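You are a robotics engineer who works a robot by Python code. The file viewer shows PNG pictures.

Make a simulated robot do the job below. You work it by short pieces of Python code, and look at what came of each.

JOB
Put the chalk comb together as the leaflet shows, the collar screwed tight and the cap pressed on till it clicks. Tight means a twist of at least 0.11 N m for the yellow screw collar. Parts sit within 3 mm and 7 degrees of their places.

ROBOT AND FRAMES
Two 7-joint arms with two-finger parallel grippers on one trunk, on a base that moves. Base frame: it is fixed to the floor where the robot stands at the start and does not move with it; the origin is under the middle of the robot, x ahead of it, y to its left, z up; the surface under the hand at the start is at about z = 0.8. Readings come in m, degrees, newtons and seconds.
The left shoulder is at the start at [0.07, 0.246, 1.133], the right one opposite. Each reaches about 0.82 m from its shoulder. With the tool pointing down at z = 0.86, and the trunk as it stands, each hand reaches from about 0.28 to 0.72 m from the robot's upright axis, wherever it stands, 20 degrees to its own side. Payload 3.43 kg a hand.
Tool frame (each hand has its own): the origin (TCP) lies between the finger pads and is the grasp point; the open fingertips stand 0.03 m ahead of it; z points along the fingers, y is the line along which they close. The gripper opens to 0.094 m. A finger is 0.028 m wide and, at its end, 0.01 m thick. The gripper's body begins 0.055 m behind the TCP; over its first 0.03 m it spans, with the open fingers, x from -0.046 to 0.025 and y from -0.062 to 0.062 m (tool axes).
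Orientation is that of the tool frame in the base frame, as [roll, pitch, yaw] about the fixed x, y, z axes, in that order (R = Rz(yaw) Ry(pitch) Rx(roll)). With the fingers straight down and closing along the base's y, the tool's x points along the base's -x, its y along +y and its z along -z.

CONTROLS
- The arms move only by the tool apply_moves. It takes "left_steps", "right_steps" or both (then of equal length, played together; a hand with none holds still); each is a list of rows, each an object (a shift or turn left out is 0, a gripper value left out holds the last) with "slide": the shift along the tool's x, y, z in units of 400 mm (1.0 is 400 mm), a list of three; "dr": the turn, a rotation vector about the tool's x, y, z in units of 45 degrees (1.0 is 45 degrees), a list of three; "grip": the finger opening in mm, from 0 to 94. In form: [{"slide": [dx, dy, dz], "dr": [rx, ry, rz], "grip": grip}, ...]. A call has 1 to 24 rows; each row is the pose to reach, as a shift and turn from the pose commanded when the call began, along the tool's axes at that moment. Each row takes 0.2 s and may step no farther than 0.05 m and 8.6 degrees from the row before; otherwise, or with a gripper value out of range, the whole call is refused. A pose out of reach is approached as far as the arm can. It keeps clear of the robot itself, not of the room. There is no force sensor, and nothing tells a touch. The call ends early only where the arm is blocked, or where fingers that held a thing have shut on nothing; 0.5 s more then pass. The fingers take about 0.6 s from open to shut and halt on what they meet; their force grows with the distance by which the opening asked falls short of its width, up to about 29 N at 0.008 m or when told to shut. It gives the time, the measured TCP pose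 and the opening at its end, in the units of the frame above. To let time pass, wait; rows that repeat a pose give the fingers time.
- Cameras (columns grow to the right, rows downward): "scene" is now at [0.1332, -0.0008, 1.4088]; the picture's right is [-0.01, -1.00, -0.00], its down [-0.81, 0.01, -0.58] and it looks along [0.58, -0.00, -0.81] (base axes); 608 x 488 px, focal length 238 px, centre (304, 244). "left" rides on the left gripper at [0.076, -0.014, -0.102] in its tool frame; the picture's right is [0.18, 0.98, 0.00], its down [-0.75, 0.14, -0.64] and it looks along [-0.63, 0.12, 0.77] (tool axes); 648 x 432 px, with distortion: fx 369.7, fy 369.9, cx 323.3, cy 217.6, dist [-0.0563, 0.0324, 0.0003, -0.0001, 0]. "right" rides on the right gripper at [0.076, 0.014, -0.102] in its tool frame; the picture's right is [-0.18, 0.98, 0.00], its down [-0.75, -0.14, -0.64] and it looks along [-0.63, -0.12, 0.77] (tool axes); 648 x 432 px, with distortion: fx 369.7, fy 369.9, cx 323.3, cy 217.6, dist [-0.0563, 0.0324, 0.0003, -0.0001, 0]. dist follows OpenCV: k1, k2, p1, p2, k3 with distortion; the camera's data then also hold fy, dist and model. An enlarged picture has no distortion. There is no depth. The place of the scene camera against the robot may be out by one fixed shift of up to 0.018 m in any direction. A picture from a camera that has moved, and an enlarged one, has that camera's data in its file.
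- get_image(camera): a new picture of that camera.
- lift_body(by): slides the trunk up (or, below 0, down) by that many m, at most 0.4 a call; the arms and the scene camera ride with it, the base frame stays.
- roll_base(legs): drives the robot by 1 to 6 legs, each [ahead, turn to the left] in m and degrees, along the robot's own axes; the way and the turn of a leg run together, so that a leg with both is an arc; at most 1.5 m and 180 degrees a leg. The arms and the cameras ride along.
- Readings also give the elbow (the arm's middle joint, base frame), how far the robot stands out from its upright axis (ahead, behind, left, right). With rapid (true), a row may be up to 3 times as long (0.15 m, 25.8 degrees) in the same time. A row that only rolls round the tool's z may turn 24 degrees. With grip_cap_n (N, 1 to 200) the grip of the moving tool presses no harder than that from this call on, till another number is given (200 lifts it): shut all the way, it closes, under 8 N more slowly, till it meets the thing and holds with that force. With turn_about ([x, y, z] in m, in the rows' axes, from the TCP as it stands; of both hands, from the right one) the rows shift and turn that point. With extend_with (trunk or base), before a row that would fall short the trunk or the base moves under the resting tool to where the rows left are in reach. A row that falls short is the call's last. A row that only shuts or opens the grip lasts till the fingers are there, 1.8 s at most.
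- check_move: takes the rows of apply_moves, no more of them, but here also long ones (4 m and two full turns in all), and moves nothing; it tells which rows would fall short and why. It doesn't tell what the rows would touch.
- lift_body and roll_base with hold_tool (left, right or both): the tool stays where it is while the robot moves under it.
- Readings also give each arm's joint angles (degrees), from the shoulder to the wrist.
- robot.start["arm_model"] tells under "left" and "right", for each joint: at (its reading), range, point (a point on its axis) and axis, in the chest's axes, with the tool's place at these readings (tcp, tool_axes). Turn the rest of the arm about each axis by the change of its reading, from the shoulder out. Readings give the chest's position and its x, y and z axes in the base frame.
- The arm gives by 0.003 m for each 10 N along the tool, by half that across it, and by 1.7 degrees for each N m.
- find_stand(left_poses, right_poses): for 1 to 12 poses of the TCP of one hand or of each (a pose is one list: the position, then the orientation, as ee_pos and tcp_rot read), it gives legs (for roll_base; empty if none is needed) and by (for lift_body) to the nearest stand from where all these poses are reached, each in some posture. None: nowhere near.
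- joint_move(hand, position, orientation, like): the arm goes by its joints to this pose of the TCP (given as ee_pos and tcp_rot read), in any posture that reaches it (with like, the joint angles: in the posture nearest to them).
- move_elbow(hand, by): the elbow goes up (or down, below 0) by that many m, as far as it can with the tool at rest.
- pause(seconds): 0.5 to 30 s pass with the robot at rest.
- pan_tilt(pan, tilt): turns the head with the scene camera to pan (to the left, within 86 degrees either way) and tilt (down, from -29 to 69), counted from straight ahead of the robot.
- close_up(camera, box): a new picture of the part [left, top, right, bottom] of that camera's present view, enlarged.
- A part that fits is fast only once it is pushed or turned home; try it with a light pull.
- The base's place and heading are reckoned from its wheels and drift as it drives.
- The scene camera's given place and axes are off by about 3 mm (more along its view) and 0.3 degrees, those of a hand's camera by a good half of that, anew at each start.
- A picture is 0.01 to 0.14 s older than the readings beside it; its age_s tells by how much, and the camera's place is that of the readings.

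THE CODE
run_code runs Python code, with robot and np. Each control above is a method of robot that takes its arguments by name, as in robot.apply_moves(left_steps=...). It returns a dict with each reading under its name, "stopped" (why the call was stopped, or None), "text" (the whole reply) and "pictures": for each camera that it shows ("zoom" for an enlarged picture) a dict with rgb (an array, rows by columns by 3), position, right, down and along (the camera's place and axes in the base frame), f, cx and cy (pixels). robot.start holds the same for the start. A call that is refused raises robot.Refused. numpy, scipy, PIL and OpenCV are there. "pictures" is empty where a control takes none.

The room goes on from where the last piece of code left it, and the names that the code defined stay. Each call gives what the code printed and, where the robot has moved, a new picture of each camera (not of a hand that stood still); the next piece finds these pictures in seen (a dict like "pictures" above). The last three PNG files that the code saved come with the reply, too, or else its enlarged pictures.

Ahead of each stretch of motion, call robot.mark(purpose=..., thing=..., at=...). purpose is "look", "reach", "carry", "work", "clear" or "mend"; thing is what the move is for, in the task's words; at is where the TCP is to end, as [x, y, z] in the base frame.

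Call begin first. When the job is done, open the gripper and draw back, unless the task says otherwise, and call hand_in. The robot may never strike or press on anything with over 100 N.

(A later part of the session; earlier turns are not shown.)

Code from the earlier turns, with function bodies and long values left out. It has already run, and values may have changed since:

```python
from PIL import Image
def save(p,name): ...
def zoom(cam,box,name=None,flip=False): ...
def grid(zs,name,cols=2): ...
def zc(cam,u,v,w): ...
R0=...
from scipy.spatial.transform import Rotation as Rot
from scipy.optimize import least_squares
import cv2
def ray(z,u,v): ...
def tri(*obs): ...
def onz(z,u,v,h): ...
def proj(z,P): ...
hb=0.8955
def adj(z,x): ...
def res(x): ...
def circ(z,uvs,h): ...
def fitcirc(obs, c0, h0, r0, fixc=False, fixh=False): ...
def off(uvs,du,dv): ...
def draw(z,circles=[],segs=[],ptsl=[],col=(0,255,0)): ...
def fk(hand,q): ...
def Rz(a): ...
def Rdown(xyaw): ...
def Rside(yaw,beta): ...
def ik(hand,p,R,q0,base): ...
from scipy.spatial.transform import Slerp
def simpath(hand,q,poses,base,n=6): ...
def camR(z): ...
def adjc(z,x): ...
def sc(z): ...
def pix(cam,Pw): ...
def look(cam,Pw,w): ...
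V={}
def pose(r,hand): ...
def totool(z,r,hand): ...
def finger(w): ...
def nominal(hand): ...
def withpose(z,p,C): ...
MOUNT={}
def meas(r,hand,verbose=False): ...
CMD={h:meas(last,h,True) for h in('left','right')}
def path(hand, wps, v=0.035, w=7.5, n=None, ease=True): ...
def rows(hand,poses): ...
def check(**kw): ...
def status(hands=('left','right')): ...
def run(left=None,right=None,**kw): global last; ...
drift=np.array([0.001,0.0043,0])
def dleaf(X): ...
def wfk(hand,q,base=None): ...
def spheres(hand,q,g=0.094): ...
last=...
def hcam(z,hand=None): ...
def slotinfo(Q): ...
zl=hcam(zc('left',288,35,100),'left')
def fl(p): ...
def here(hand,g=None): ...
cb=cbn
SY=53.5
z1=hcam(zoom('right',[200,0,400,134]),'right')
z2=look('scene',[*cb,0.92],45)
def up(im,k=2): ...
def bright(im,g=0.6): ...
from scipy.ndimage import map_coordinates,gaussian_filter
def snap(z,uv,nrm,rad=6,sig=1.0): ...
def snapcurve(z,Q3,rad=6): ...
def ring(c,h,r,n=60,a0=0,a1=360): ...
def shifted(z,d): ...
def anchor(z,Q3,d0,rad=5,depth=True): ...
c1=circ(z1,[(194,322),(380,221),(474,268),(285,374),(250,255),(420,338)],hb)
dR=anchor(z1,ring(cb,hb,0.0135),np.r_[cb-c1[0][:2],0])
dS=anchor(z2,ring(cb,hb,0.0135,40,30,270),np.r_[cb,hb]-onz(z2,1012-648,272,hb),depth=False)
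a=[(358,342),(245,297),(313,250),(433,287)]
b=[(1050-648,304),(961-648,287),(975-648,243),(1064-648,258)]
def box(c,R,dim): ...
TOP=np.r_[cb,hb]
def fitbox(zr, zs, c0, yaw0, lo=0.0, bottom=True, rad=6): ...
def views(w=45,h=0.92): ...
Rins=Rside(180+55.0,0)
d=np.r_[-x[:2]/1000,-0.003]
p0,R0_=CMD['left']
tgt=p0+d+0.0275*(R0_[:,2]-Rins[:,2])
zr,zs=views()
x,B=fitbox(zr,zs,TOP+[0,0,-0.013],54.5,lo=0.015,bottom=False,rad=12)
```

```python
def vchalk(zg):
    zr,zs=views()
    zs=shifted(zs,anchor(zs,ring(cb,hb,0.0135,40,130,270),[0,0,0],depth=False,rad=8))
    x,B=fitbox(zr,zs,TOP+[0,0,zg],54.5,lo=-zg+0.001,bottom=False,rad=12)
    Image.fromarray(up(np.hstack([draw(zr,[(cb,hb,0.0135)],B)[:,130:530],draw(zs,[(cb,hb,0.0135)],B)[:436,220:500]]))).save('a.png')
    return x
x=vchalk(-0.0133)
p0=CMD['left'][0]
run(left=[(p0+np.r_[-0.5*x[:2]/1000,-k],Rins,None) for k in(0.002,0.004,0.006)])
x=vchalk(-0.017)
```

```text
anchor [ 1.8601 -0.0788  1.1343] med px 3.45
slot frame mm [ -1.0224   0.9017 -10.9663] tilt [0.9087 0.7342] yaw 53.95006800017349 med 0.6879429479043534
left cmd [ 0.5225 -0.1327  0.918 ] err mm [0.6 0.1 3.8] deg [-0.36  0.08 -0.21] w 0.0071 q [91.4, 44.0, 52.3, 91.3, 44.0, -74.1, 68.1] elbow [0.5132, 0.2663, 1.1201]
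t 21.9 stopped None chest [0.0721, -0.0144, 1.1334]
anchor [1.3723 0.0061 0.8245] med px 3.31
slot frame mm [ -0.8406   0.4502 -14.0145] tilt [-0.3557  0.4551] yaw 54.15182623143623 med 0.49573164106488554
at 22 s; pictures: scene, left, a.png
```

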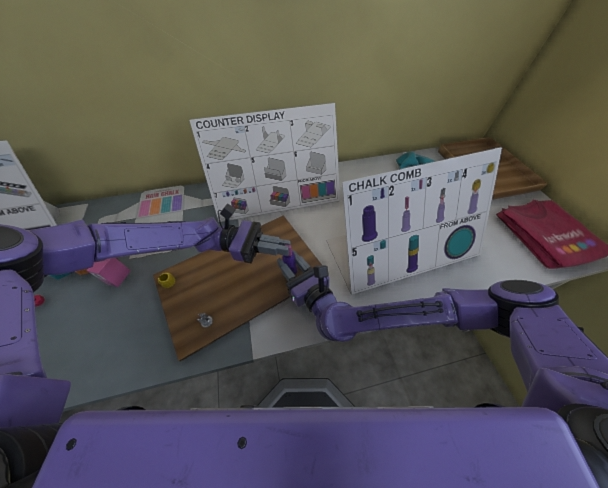

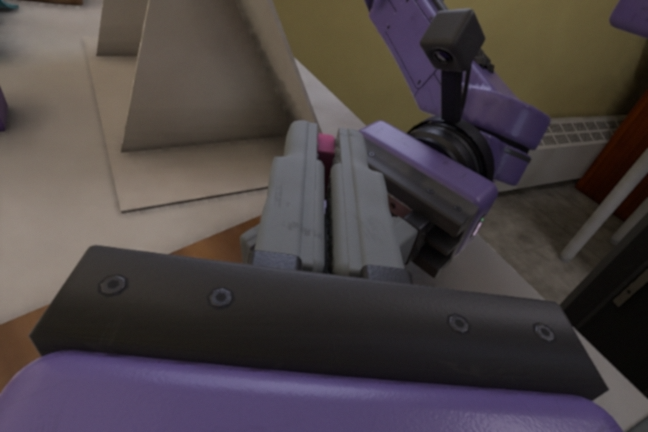

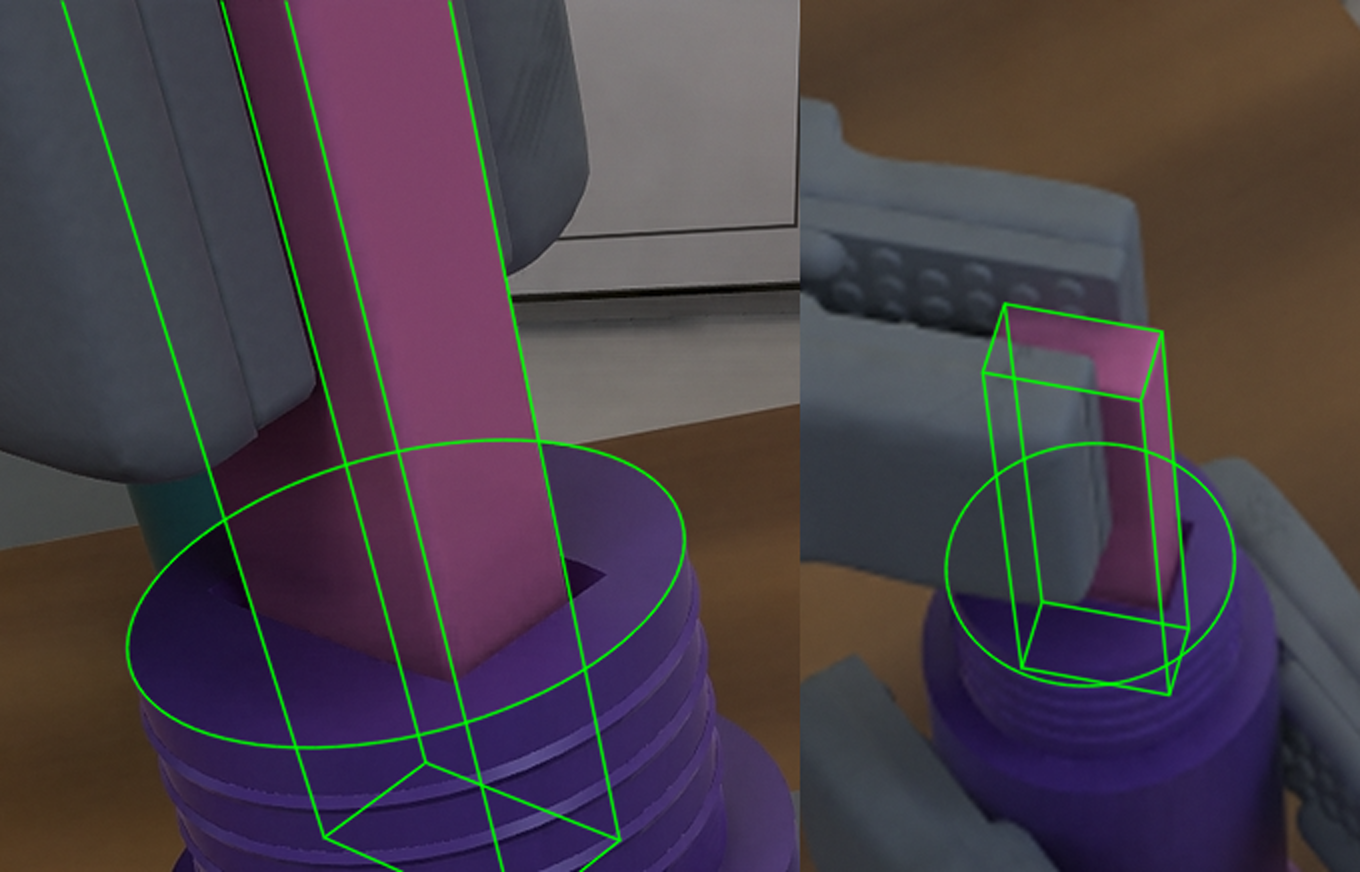

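```python
c_old=onz(zl,319,273,hb)[:2]
zz=dict(zl);zz['rgb']=bright(up(zl['rgb'][190:360,220:420],5),0.45);zz['f']*=5;zz['cx']=(zl['cx']-220)*5+2;zz['cy']=(zl['cy']-190)*5+2
def rect(c,h,a,b,yaw): return [np.r_[c,h]+Rz(yaw)@[s*a/2,t*b/2,0] for s,t in((1,1),(1,-1),(-1,-1),(-1,1),(1,1))]
im=draw(zz,[(c_old,hb,0.0135)],[rect(c_old,hb,0.0172,0.0102,54.5)])
zz2=dict(zz);zz2['rgb']=im
for dep,col in((0.002,(255,255,0)),(0.016,(255,0,0)),(0.024,(0,255,255))):
    r_=rect(c_old,hb-dep,0.0153,0.0083,54.5);zz2['rgb']=draw(zz2,[],[[r_[1],r_[1]*.7+r_[2]*.3],[r_[2],r_[1]*.3+r_[2]*.7]],col=col)
Image.fromarray(zz2['rgb']).save('a.png')
grid([zc('scene',441,205,50),zc('scene',474,194,50),zc('scene',406,214,50),zc('scene',371,270,50)],'b.png')
```

```text
at 22 s; pictures: a.png, b.png
```

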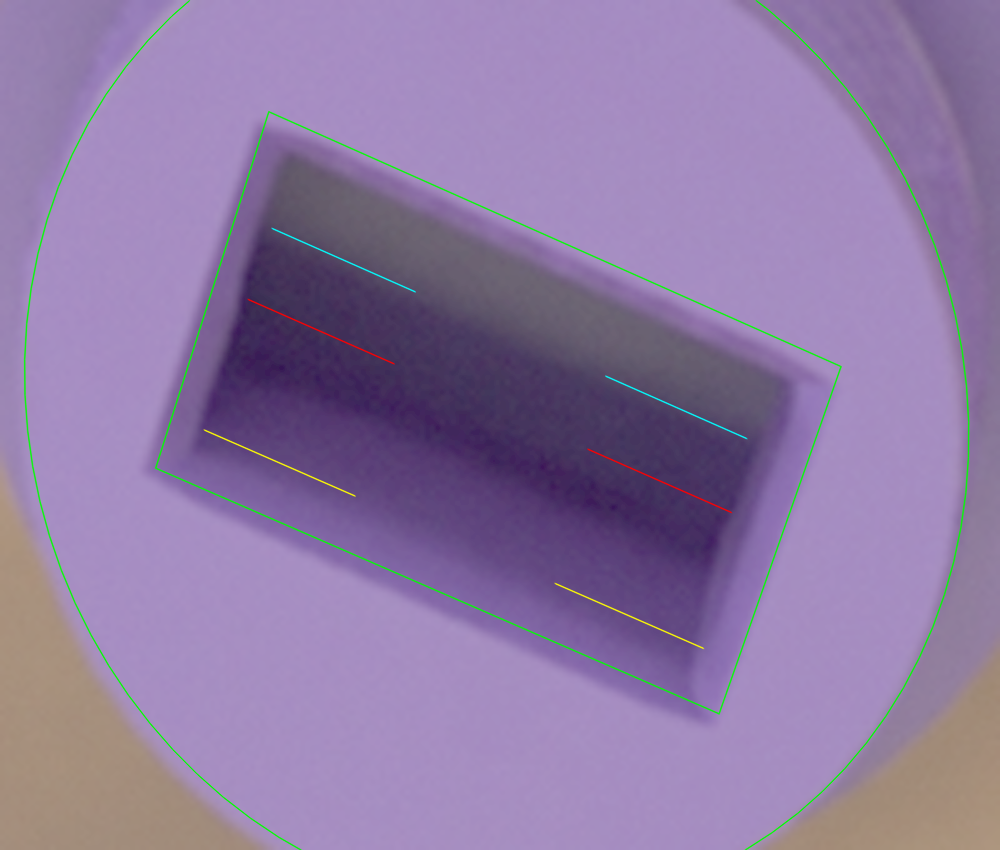

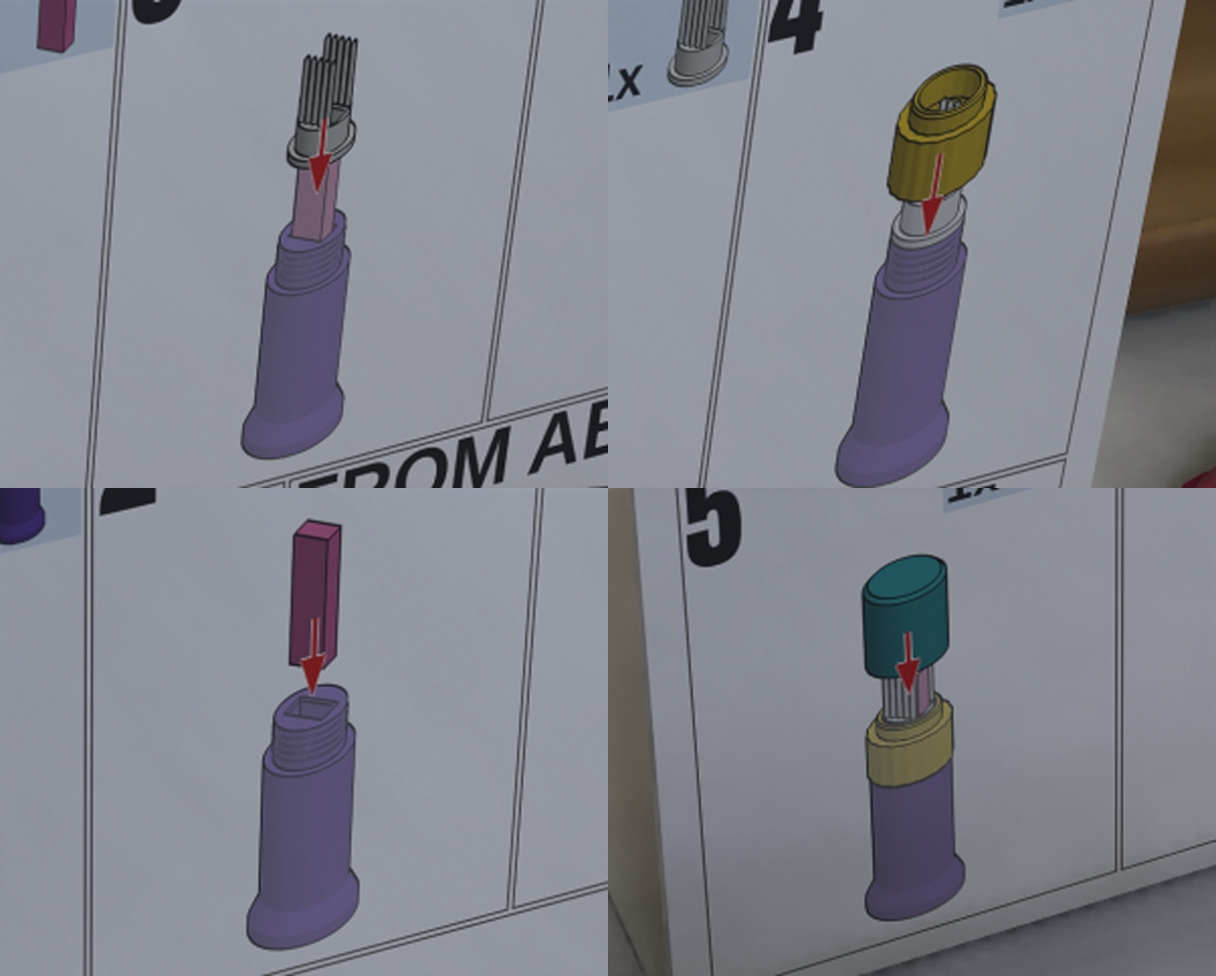

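```python
def crop(z,l,t,r,b,k,g=1.0):
    zz=dict(z);zz.pop('_f',None);zz['rgb']=bright(up(z['rgb'][t:b,l:r],k),g);zz['f']=z['f']*k;zz['cx']=(z['cx']-l)*k+(k-1)/2;zz['cy']=(z['cy']-t)*k+(k-1)/2;return zz
ims=[]
for z,uv in((R0['barrel'],(370,329.5)),(V['right','barrel'],(458,282))):
    c_=onz(z,*uv,hb)[:2];u,v=int(uv[0]),int(uv[1])
    zz=crop(z,u-70,v-55,u+70,v+55,5,0.4)
    pts_=[rect(c_,hb-dep,0.0153,0.0083,49.7)[1] for dep in(0.002,0.008,0.012,0.016,0.020,0.024)]
    ims+=[zz['rgb'],draw(zz,[],[rect(c_,hb,0.0172,0.0102,49.7)],pts_)]
grid(ims,'a.png')
```

```text
at 22 s; pictures: a.png
```

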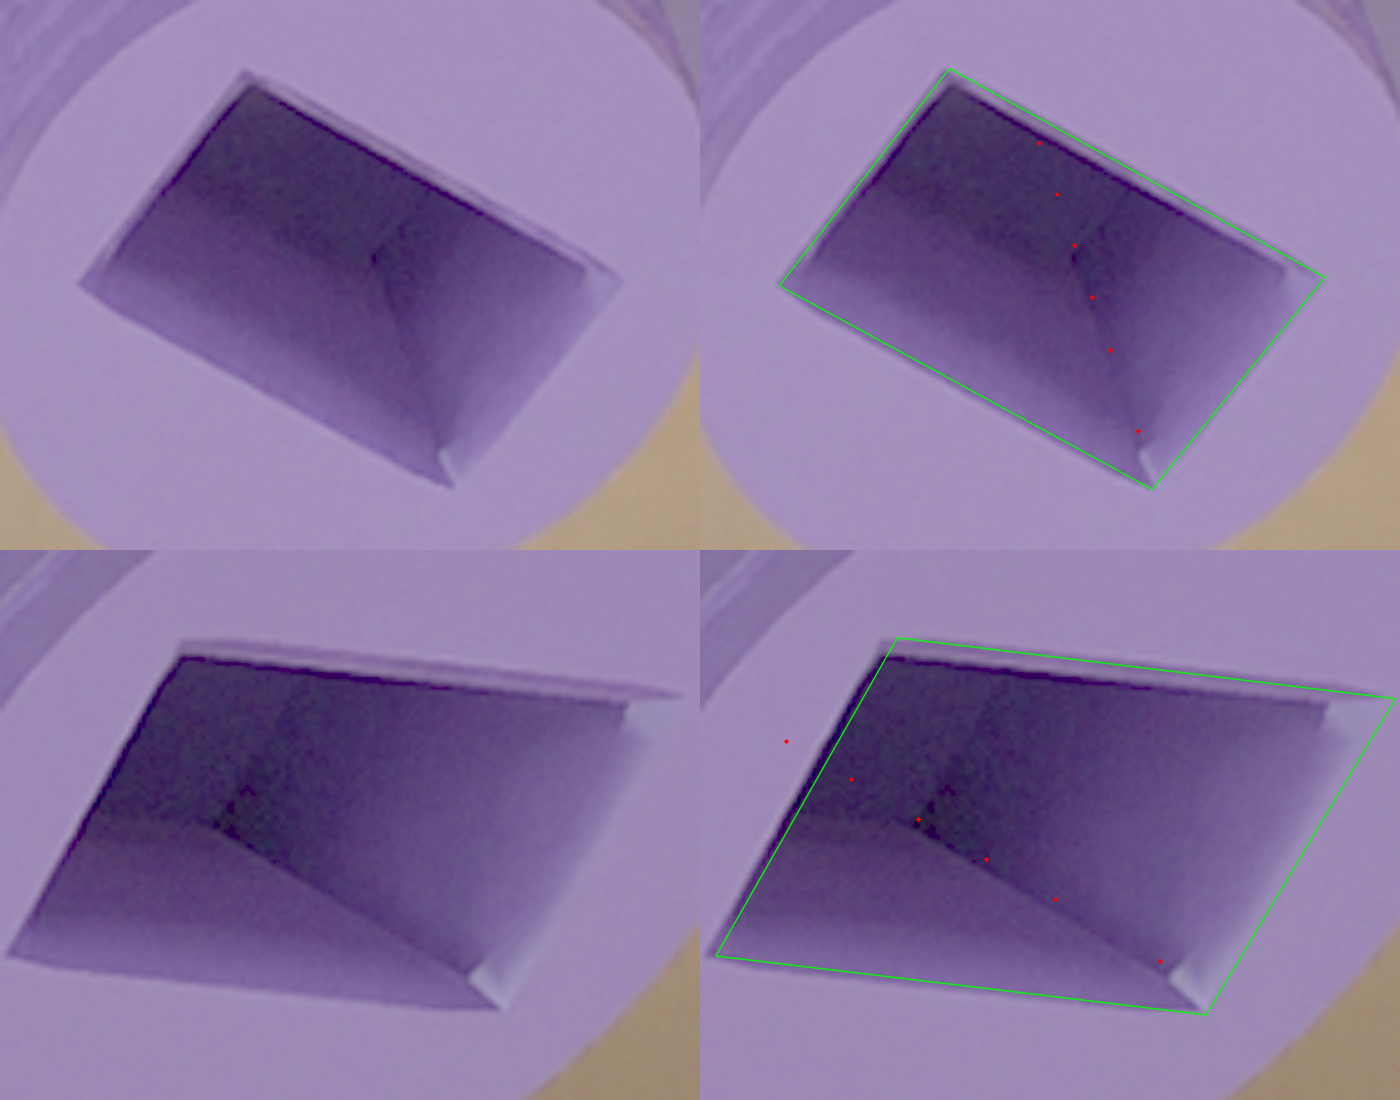

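```python
before=views()
p0=CMD['left'][0]
robot.mark(purpose='work',thing='chalk stick, light pull',at=fl(p0+[0,0,0.008]))
run(left=[(p0+[0,0,k],Rins,0) for k in(0.002,0.003,0.0055,0.008)],grip_cap_n=1.5)
after=views()
grid([*before,*after],'a.png')
```

```text
left cmd [ 0.5225 -0.1327  0.926 ] err mm [ 0.3 -0.8  0.3] deg [-0.03 -0.15 -0.14] w 0.0071 q [92.4, 44.5, 52.0, 92.3, 43.5, -73.3, 68.4] elbow [0.5151, 0.2673, 1.1234]
t 23.1 stopped None chest [0.0724, -0.0146, 1.1333]
at 23 s; pictures: scene, left, a.png
```

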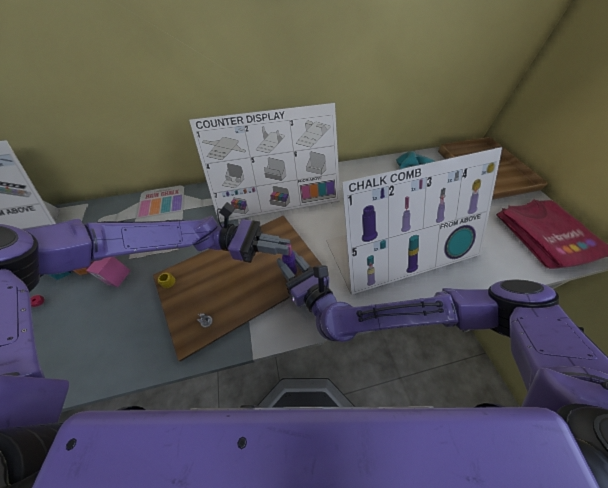

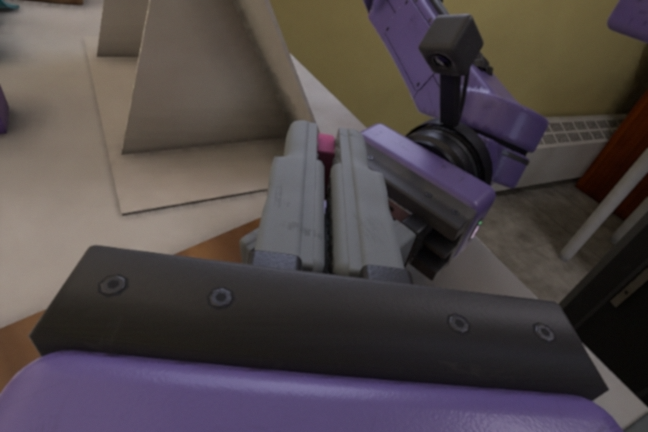

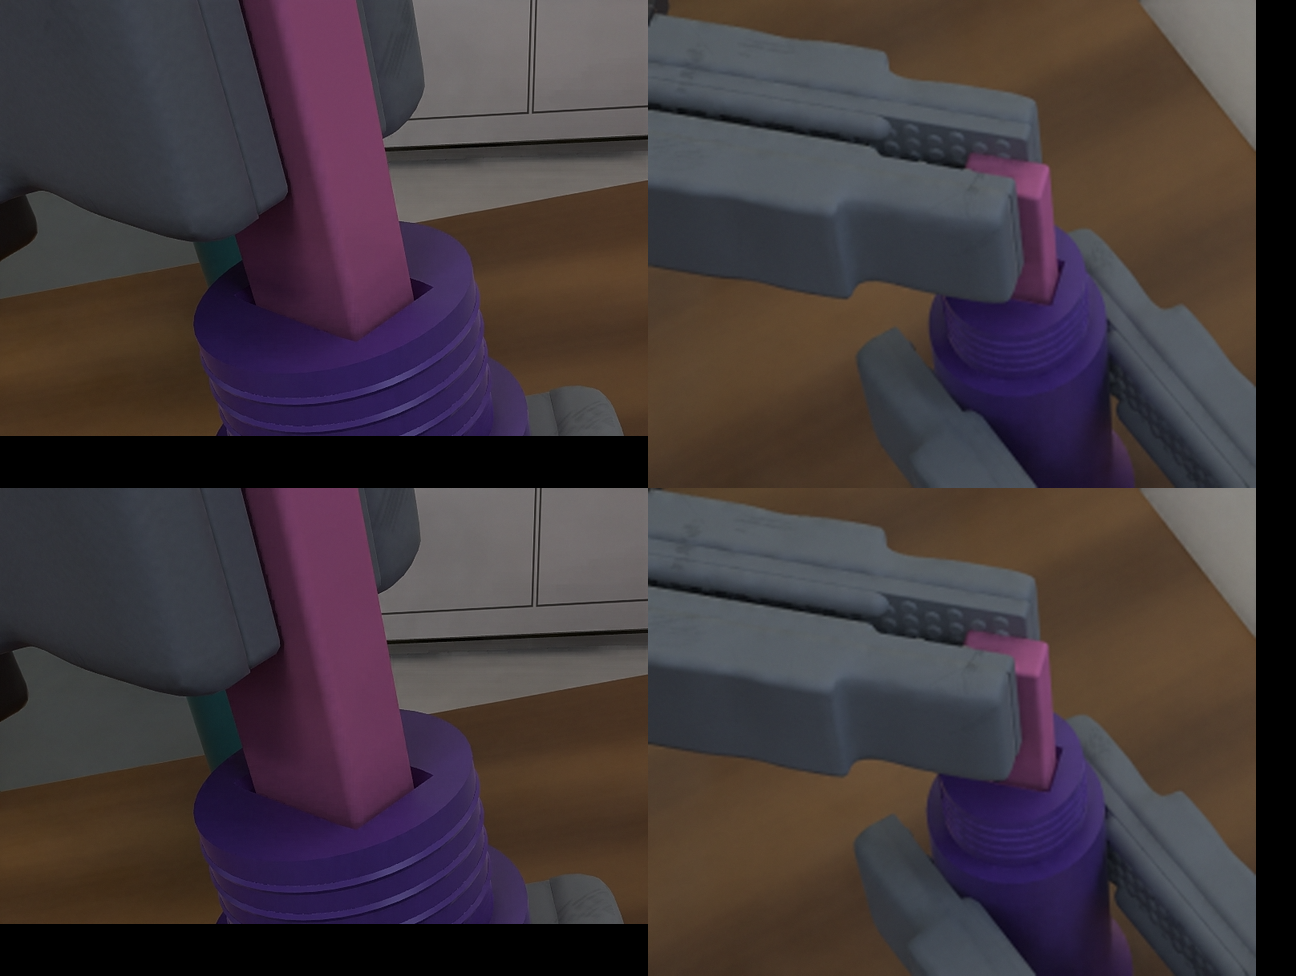

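```python
def sanchor(zs,rad=8):
    # anchor the scene picture on the barrel's body and shoulder outline
    v=TOP-zs['position'];az=np.degrees(np.arctan2(v[1],v[0]))
    Q=[ring(cb,hb-0.0155,0.0168,24,az+95,az+265)]
    return shifted(zs,anchor(zs,Q[0],[0,0,0],depth=False,rad=rad))
def vchalk(zg,a0=None):
    zr,zs=views();zs=sanchor(zs)
    x,B=fitbox(zr,zs,TOP+[0,0,zg],54.5,lo=-zg+0.001,bottom=False,rad=10)
    cs=[(cb,hb,0.0135),(cb,hb-0.0155,0.0168)]
    Image.fromarray(up(np.hstack([draw(zr,cs,B)[:,130:530],draw(zs,cs,B)[:436,220:500]]))).save('a.png')
    return x
x=vchalk(-0.013)
p0=CMD['left'][0]
dxy=np.clip(-0.6*x[:2]/1000,-0.0008,0.0008)
robot.mark(purpose='work',thing='chalk stick into the barrel',at=fl(p0-[0,0,0.0095]))
run(left=[(p0+np.r_[dxy,-k],Rins,0) for k in(0.001,0.003,0.006,0.008,0.0095)],grip_cap_n=16)
x=vchalk(-0.016)
```

```text
anchor [ 0.4437 -0.1709  0.2837] med px 0.27
slot frame mm [ -0.9621   0.9802 -13.2994] tilt [1.1125 0.7175] yaw 53.557650931707194 med 0.32880335628419977
left cmd [ 0.5233 -0.1326  0.9165] err mm [ 0.7 -1.   4.6] deg [-0.64  0.19 -0.1 ] w 0.0071 q [91.1, 43.8, 52.4, 90.8, 44.3, -74.6, 68.1] elbow [0.5144, 0.2621, 1.1199]
t 24.5 stopped None chest [0.0723, -0.014, 1.1326]
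anchor [0.6609 0.1215 0.3614] med px 0.22
slot frame mm [ -0.7933   0.0879 -14.4596] tilt [-0.8914  0.442 ] yaw 58.66629517005746 med 0.8047833261690485
at 24 s; pictures: scene, left, a.png
```

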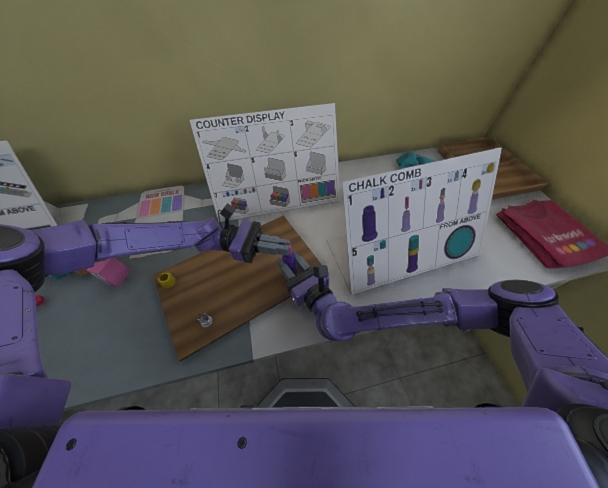

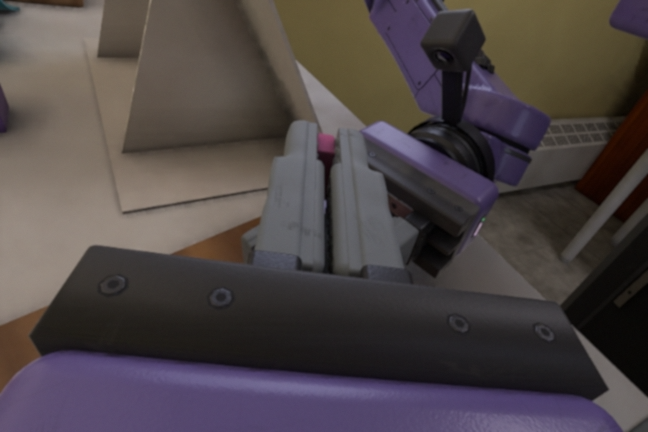

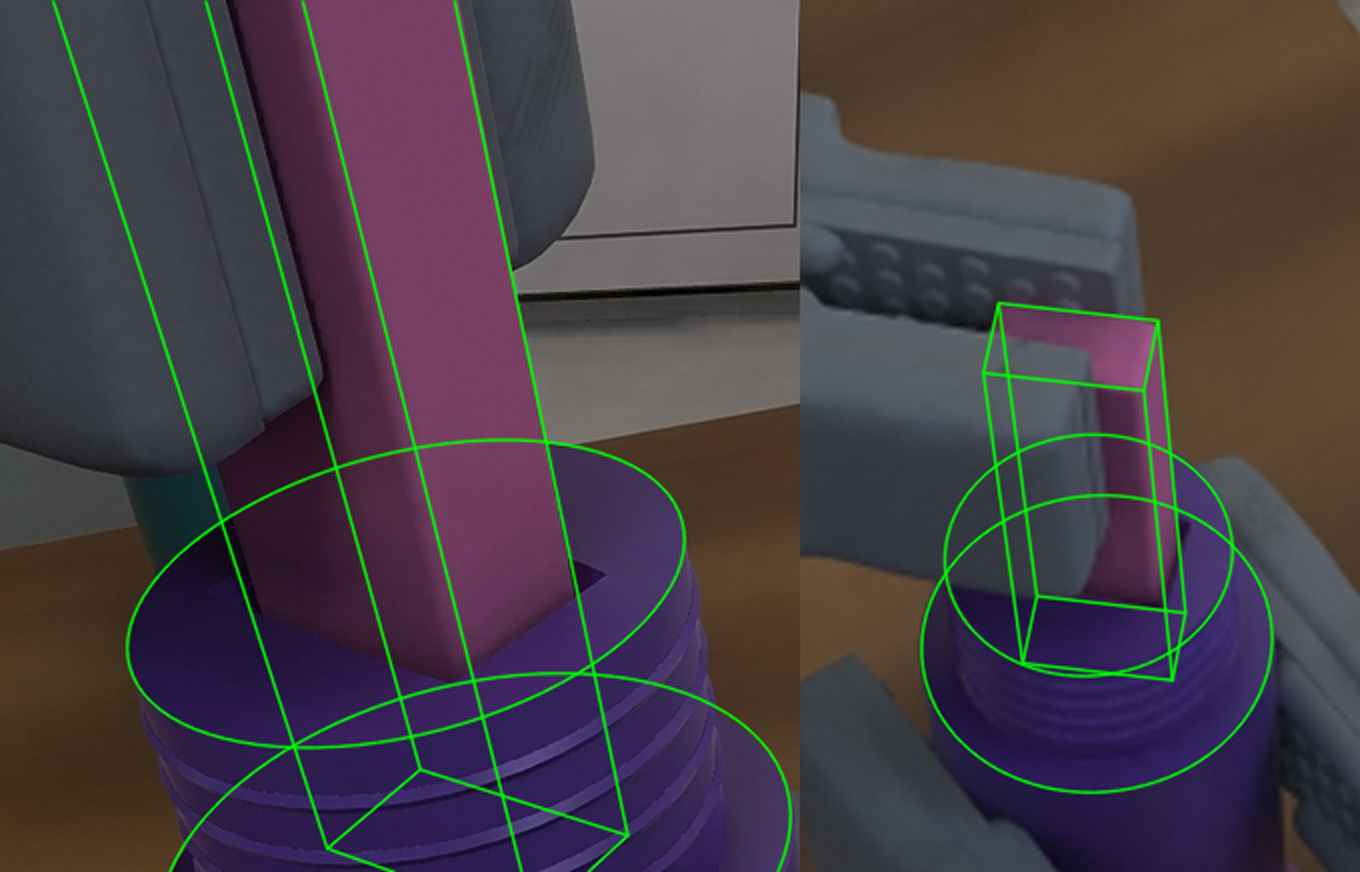

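```python
zc_=look('scene',[0.458,0.087,0.825],40)
cc=np.array([0.4576,0.0832])+drift[:2]
p0=CMD['left'][0]
robot.mark(purpose='clear',thing='chalk stick',at=fl(p0+[0,0,0.003]))
run(left=[(p0+[0,0,0.003],Rins,None),(p0+[0,0,0.003],Rins,30)])
Rc=Rdown(253.5);sl=Slerp([0,1],Rot.from_matrix([Rins,Rc]))
p0=CMD['left'][0]
pl=path('left',[(p0-0.025*Rins[:,2]+[0,0,0.012],sl(0.03).as_matrix(),38),(np.array([0.51,0.0,0.945]),sl(0.55).as_matrix(),44),(np.r_[cc,0.895],Rc,44)],v=0.03)
check(left=pl)
robot.mark(purpose='reach',thing='comb',at=fl(np.r_[cc,0.843]))
run(left=pl)
z1=hcam(look('left',[*cc,0.825],130));z2=look('scene',[*cc,0.825],40)
cs=[(cc,0.8119,0.0134),(cc,0.8231,0.0107)]
x=vchalk(-0.016)
grid([draw(z1,cs),draw(zc_,cs)],'b.png')
```

```text
left cmd [ 0.5233 -0.1326  0.9195] err mm [ 0.9 -0.9 -0.3] deg [-0.25  0.02 -0.2 ] w 0.03 q [91.3, 43.8, 52.2, 91.0, 44.0, -74.2, 68.1] elbow [0.5144, 0.2621, 1.1199]
t 25.4 stopped None chest [0.073, -0.016, 1.1335]
left hand would fall short: row 14 (row 14: joint 4 at its end (1 is at the shoulder); short by 0.005 m and 1.0 degrees; the last pose is in reach with the trunk moved by 0.05 m; with extend_with the robot looks for a place from which the rows are in reach)
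left cmd [0.4586 0.0875 0.895 ] err mm [ 4.4 -1.6 -0.8] deg [-0.09  0.04 -0.1 ] w 0.0451 q [160.5, 6.2, 0.5, 143.9, -14.8, -20.3, 119.3] elbow [0.3584, 0.1645, 1.3947]
t 28.9 stopped None chest [0.0729, -0.016, 1.1333]
anchor [ 0.1268 -0.3544  0.1309] med px 0.26
slot frame mm [ -0.5143  -0.146  -15.6849] tilt [0.3452 0.2742] yaw 54.0480427567321 med 0.20785294534673243
at 29 s; pictures: scene, left, a.png, b.png
```

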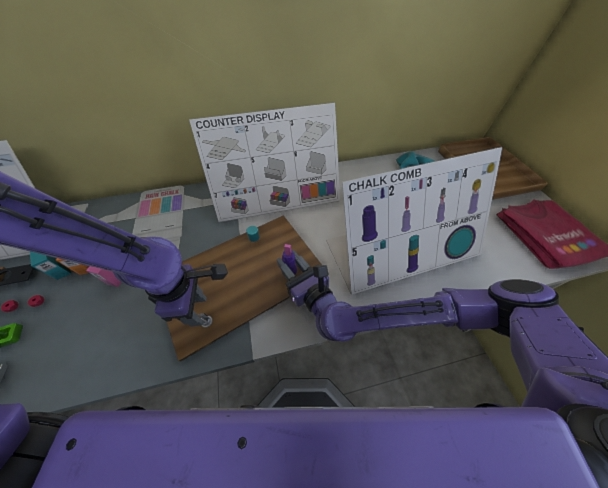

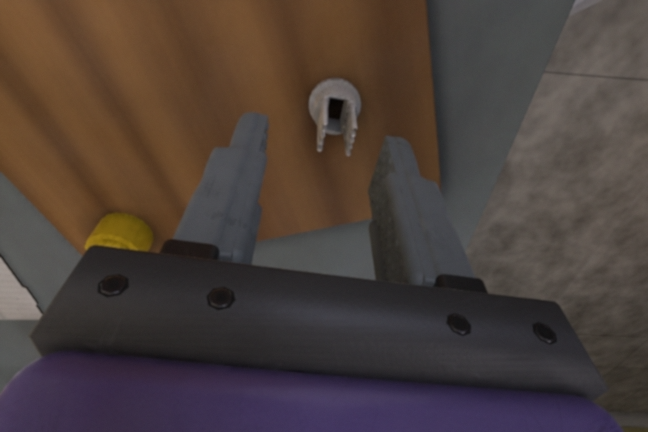

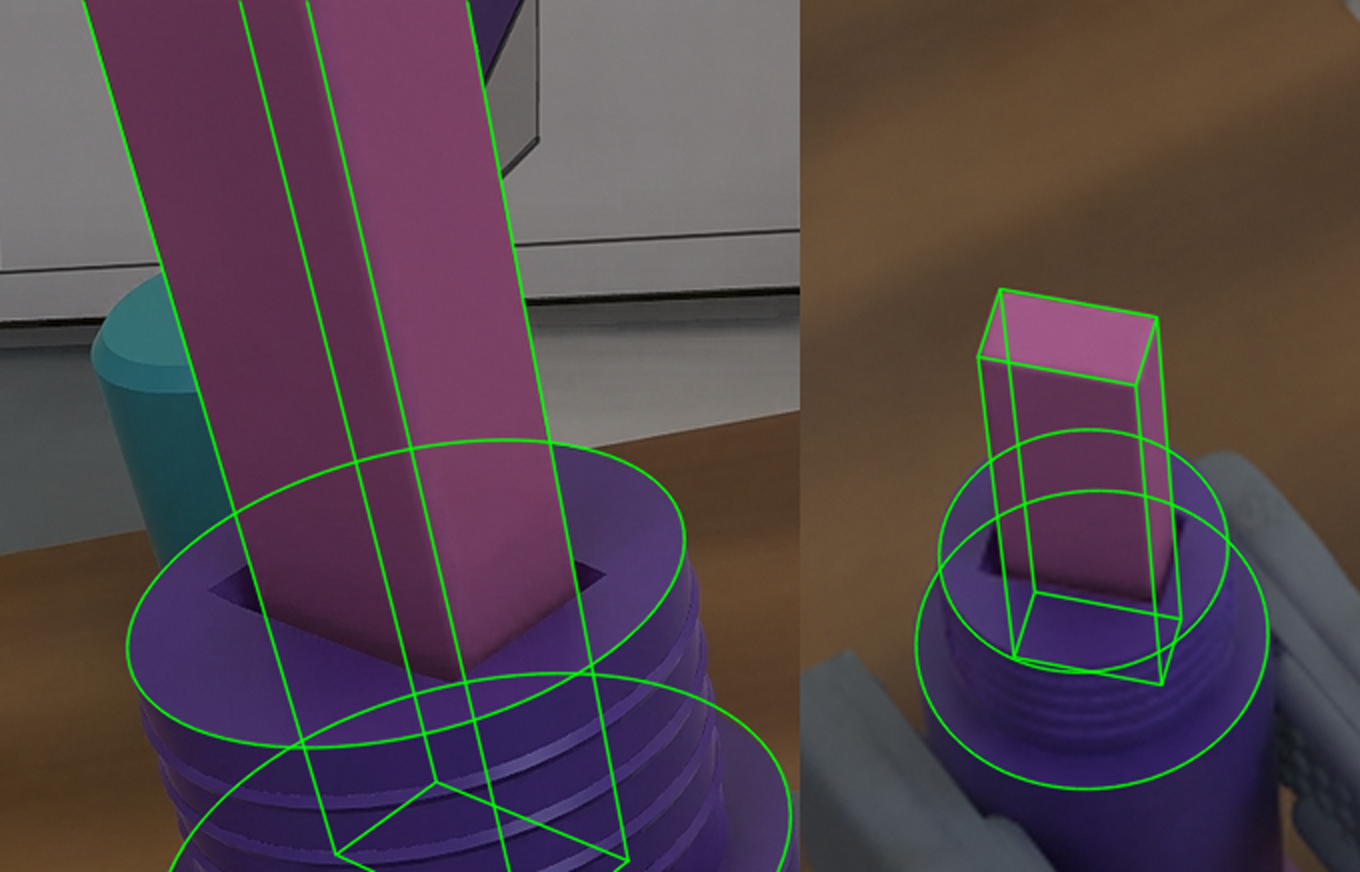

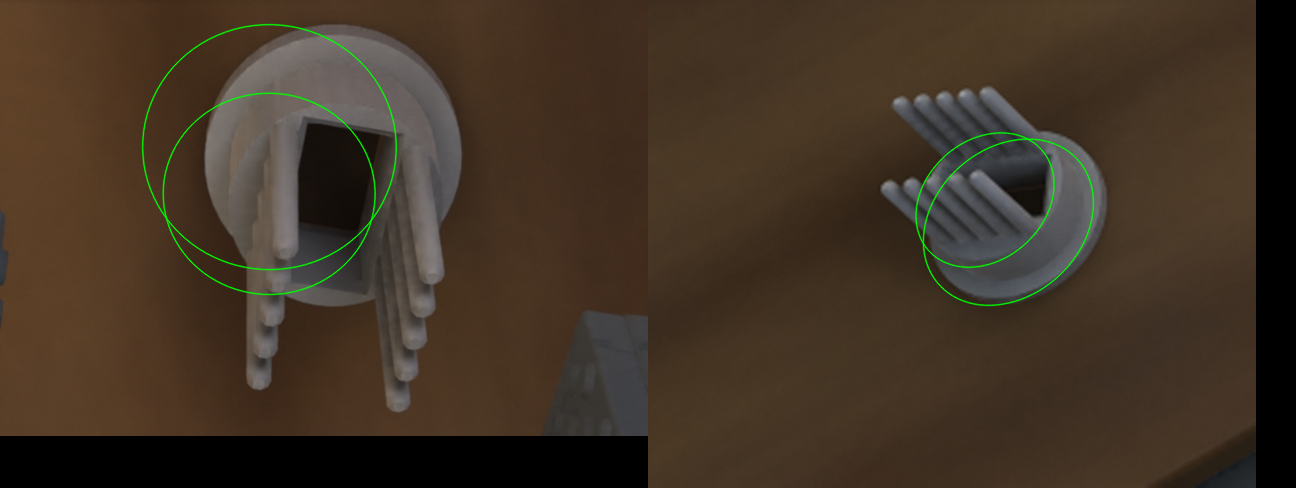

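```python
CH=x.copy()
print(last['text'])
def fitring(z,c0,h0,r,a0=0,a1=360,rad=6,depth=True,n=50):
    d=anchor(z,ring(c0,h0,r,n,a0,a1),[0,0,0],rad=rad,depth=depth);return np.r_[c0,h0]-d
c_=circ(z1,[(205,165),(461,158),(335,35),(335,305)][:3]+[(440,85)],0.8119);print(c_)
X=fitring(z1,c_[0][:2],0.8119,0.0135,150,360,rad=4);print('flange',X,X-CMD['left'][0])
T_=[onz(z1,u,v,0.848+X[2]-0.8119) for u,v in [(285,248),(259,378),(398,400),(431,272)]];slotinfo(T_)
for k in (0,0.002,0.004,0.006,0.008):
    check(left=[(CMD['left'][0]+k*np.array([-0.94,0.34,0]),Rc,None)])
```

```text
time: 28.9
left_ee_pos: [0.4628, 0.0863, 0.8941]
left_tcp_rot: [180.0, -0.1, -106.6]
left_gripper_width: 0.0451
left_joint angles: [160.5, 6.2, 0.5, 143.9, -14.8, -20.3, 119.3]
left_elbow: [0.3584, 0.1645, 1.3947]
right_ee_pos: [0.4956, -0.1567, 0.86]
right_tcp_rot: [178.8, -82.0, 11.1]
right_gripper_width: 0.0324
right_joint angles: [55.9, 34.5, 75.9, 117.8, -59.3, 68.3, 82.1]
right_elbow: [0.1718, -0.4777, 0.9837]
left joints allow a turn about the tool's z of: [0.0, 0.0]
trunk travel left (down, up): [-0.713, 0.127]
robot x, y, heading: [0.0697, -0.0144, -23.3]
stands out: [0.486, 0.272, 0.329, 0.454]
chest position: [0.0729, -0.016, 1.1333]
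chest axes: [[0.9188, -0.3947, -0.0002], [0.3947, 0.9188, 0.0], [0.0002, 0.0, 1.0]]
head pan, tilt: [-0.4, 54.5]
(array([0.4519, 0.0894, 0.0136]), np.float64(0.00011601242281751058))
anchor [-0.0508  0.802  -1.955 ] med px 0.23
flange [0.452  0.0886 0.8139] [-0.0066  0.0011 -0.0811]
[0.4519 0.0884 0.85  ] 13.0 73.7 13.0 164.0
every row is in reach
left hand would fall short: row 1 (row 1: joint 4 at its end (1 is at the shoulder); short by 0.005 m and 0.0 degrees; the last pose is in reach with the trunk moved by 0.05 m; with extend_with the robot looks for a place from which the rows are in reach)
left hand would fall short: row 1 (row 1: joint 4 at its end (1 is at the shoulder); short by 0.007 m and 0.0 degrees; the last pose is in reach with the trunk moved by 0.05 m; with extend_with the robot looks for a place from which the rows are in reach)
left hand would fall short: row 1 (row 1: joint 4 at its end (1 is at the shoulder); short by 0.009 m and 0.0 degrees; the last pose is in reach with the trunk moved by 0.05 m; with extend_with the robot looks for a place from which the rows are in reach)
left hand would fall short: row 1 (row 1: joint 4 at its end (1 is at the shoulder); short by 0.011 m and 0.0 degrees; the last pose is in reach with the trunk moved by 0.05 m; with extend_with the robot looks for a place from which the rows are in reach)
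at 29 s; pictures: scene
```

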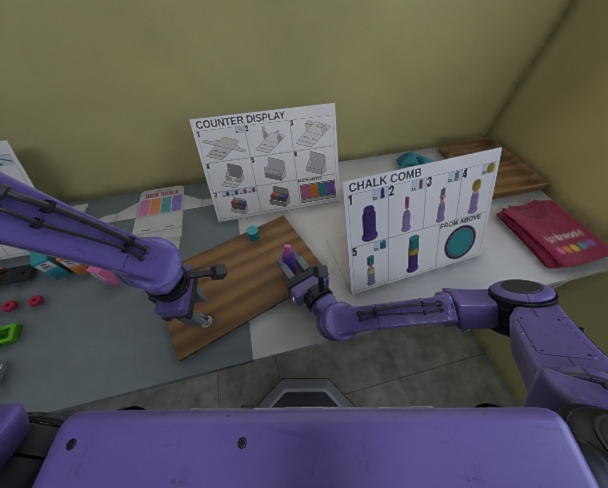

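```python
p0=CMD['left'][0];pc=np.array([0.4564,0.087,0.844])
pl=[(np.array([p0[0],p0[1],0.883]),Rc,None),(np.array([0.4575,0.0872,0.866]),Rc,None),(pc+[0,0,0.007],Rc,40),(pc,Rc,34)]
check(left=pl)
run(left=pl)
z1=hcam(look('left',[*pc[:2],0.825],190))
save({'rgb':draw(z1,[(pc[:2],0.8119,0.0135)])},'a.png')
```

```text
every row is in reach
left cmd [0.4564 0.087  0.844 ] err mm [-0.6 -1.5 -0.6] deg [-0.12  0.01 -0.09] w 0.0339 q [148.0, 1.9, 0.9, 142.1, -17.1, -7.1, 116.9] elbow [0.4026, 0.121, 1.362]
t 30.3 stopped None chest [0.0728, -0.0159, 1.1333]
at 30 s; pictures: scene, left, a.png
```

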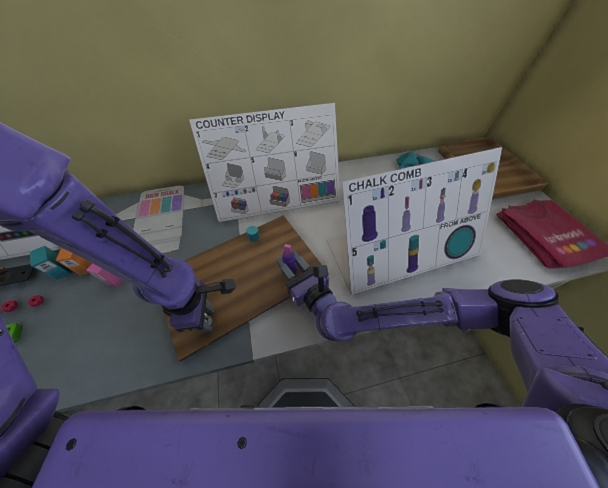

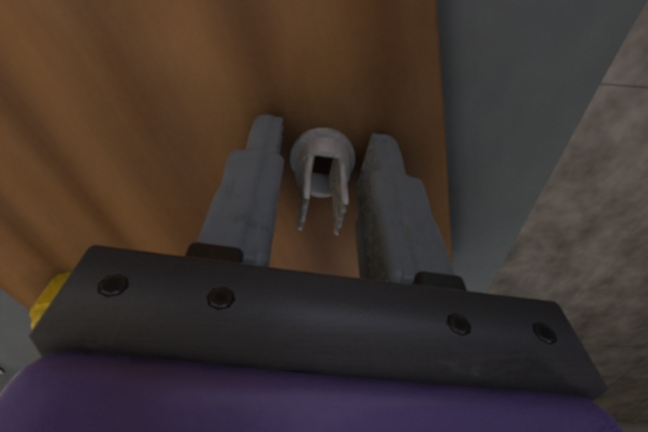

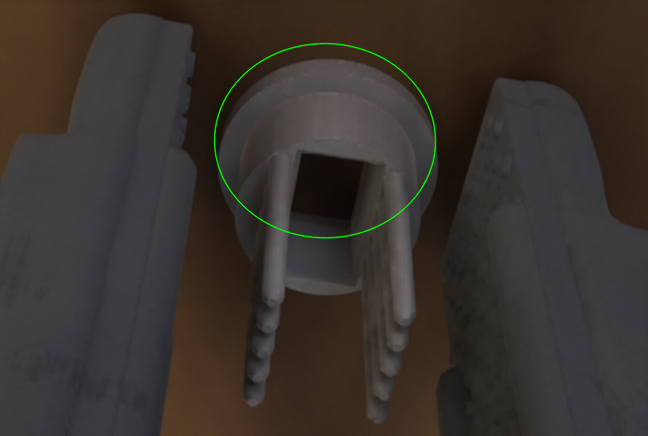

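```python
pc=pc-0.0025*Rc[:,0]+[0,0,0.001]
run(left=[(pc,Rc,None),(pc,Rc,0)],grip_cap_n=10)
def tcam(z): return withpose(z,*MOUNT[z.get('cam','left')])
z1=hcam(look('left',[*pc[:2],0.825],170))
save({'rgb':up(bright(draw(z1,[(pc[:2],0.8119,0.0135)]),0.7))},'a.png')
```

```text
left cmd [0.4571 0.0894 0.845 ] err mm [-0.1 -2.6 -0.1] deg [-0.08  0.07 -0.12] w 0.0206 q [148.4, 2.5, 0.2, 142.3, -17.2, -7.4, 116.4] elbow [0.4023, 0.1218, 1.3642]
t 31.6 stopped None chest [0.0729, -0.016, 1.1332]
at 32 s; pictures: scene, left, a.png
```

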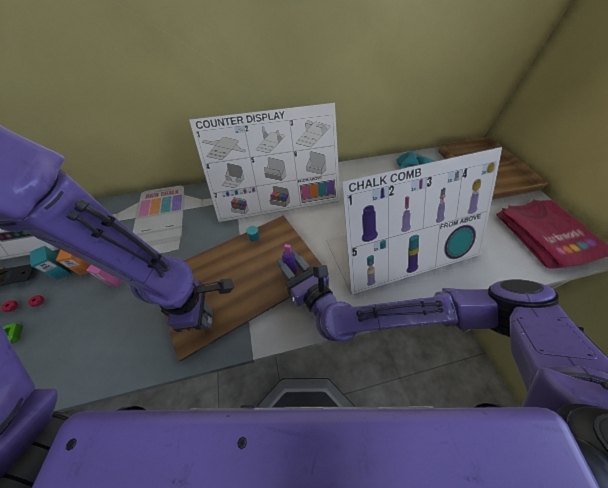

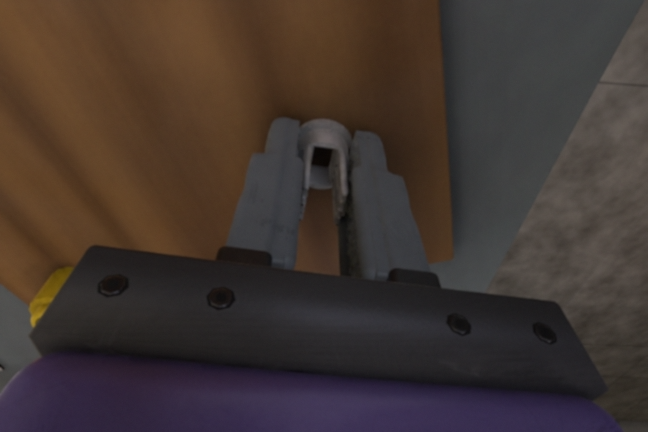

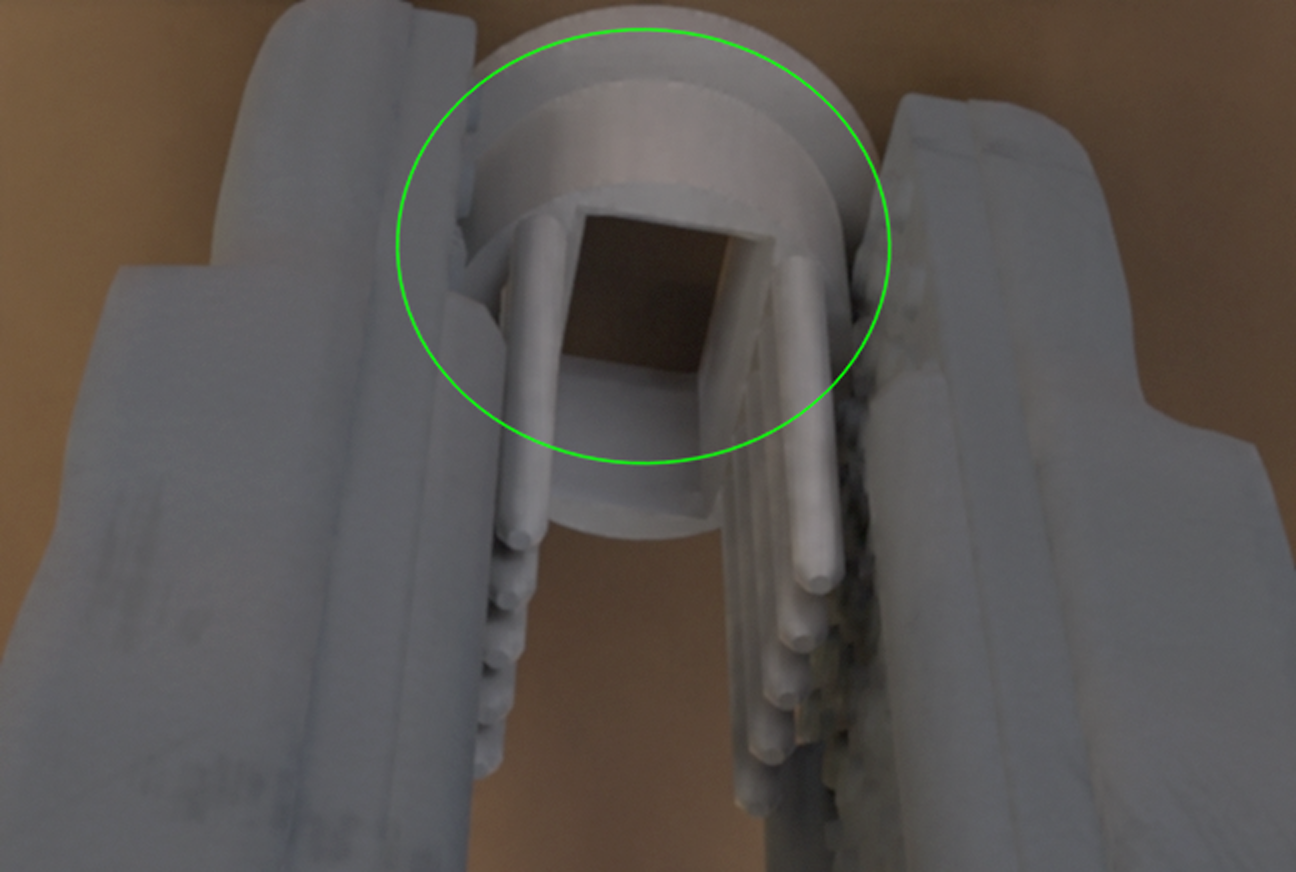

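```python
zgrip=z1
Rc2=Rdown(180+54.0);pa=np.r_[cb+[-0.002,-0.001],0.973]
pl=path('left',[(pc+[0.008,-0.006,0.03],Rc),(np.array([0.495,-0.07,0.965]),Rdown(242)),(pa,Rc2)],v=0.033)
check(left=pl)
check(left=[(pa,Rc2,None),(pa-[0,0,0.045],Rc2,None)])
robot.mark(purpose='carry',thing='comb',at=fl(pa-[0,0,0.0425]))
run(left=pl)
zL=hcam(look('left',CMD['left'][0]-[0,0,0.045],200));zr,zs=views(w=50,h=0.925);zs=sanchor(zs)
grid([bright(zL['rgb'],0.7),zs,zr],'a.png')
```

```text
every row is in reach
every row is in reach
left cmd [ 0.511 -0.155  0.973] err mm [-1.1 -2.7  0.2] deg [-0.22 -0.13 -0.06] w 0.021 q [149.3, -6.8, 29.0, 102.4, 2.5, -55.9, 128.8] elbow [0.3728, 0.0718, 1.3652]
t 34.3 stopped None chest [0.0728, -0.0153, 1.1325]
anchor [ 0.3665 -0.2669  0.2564] med px 0.27
at 34 s; pictures: scene, left, a.png
```

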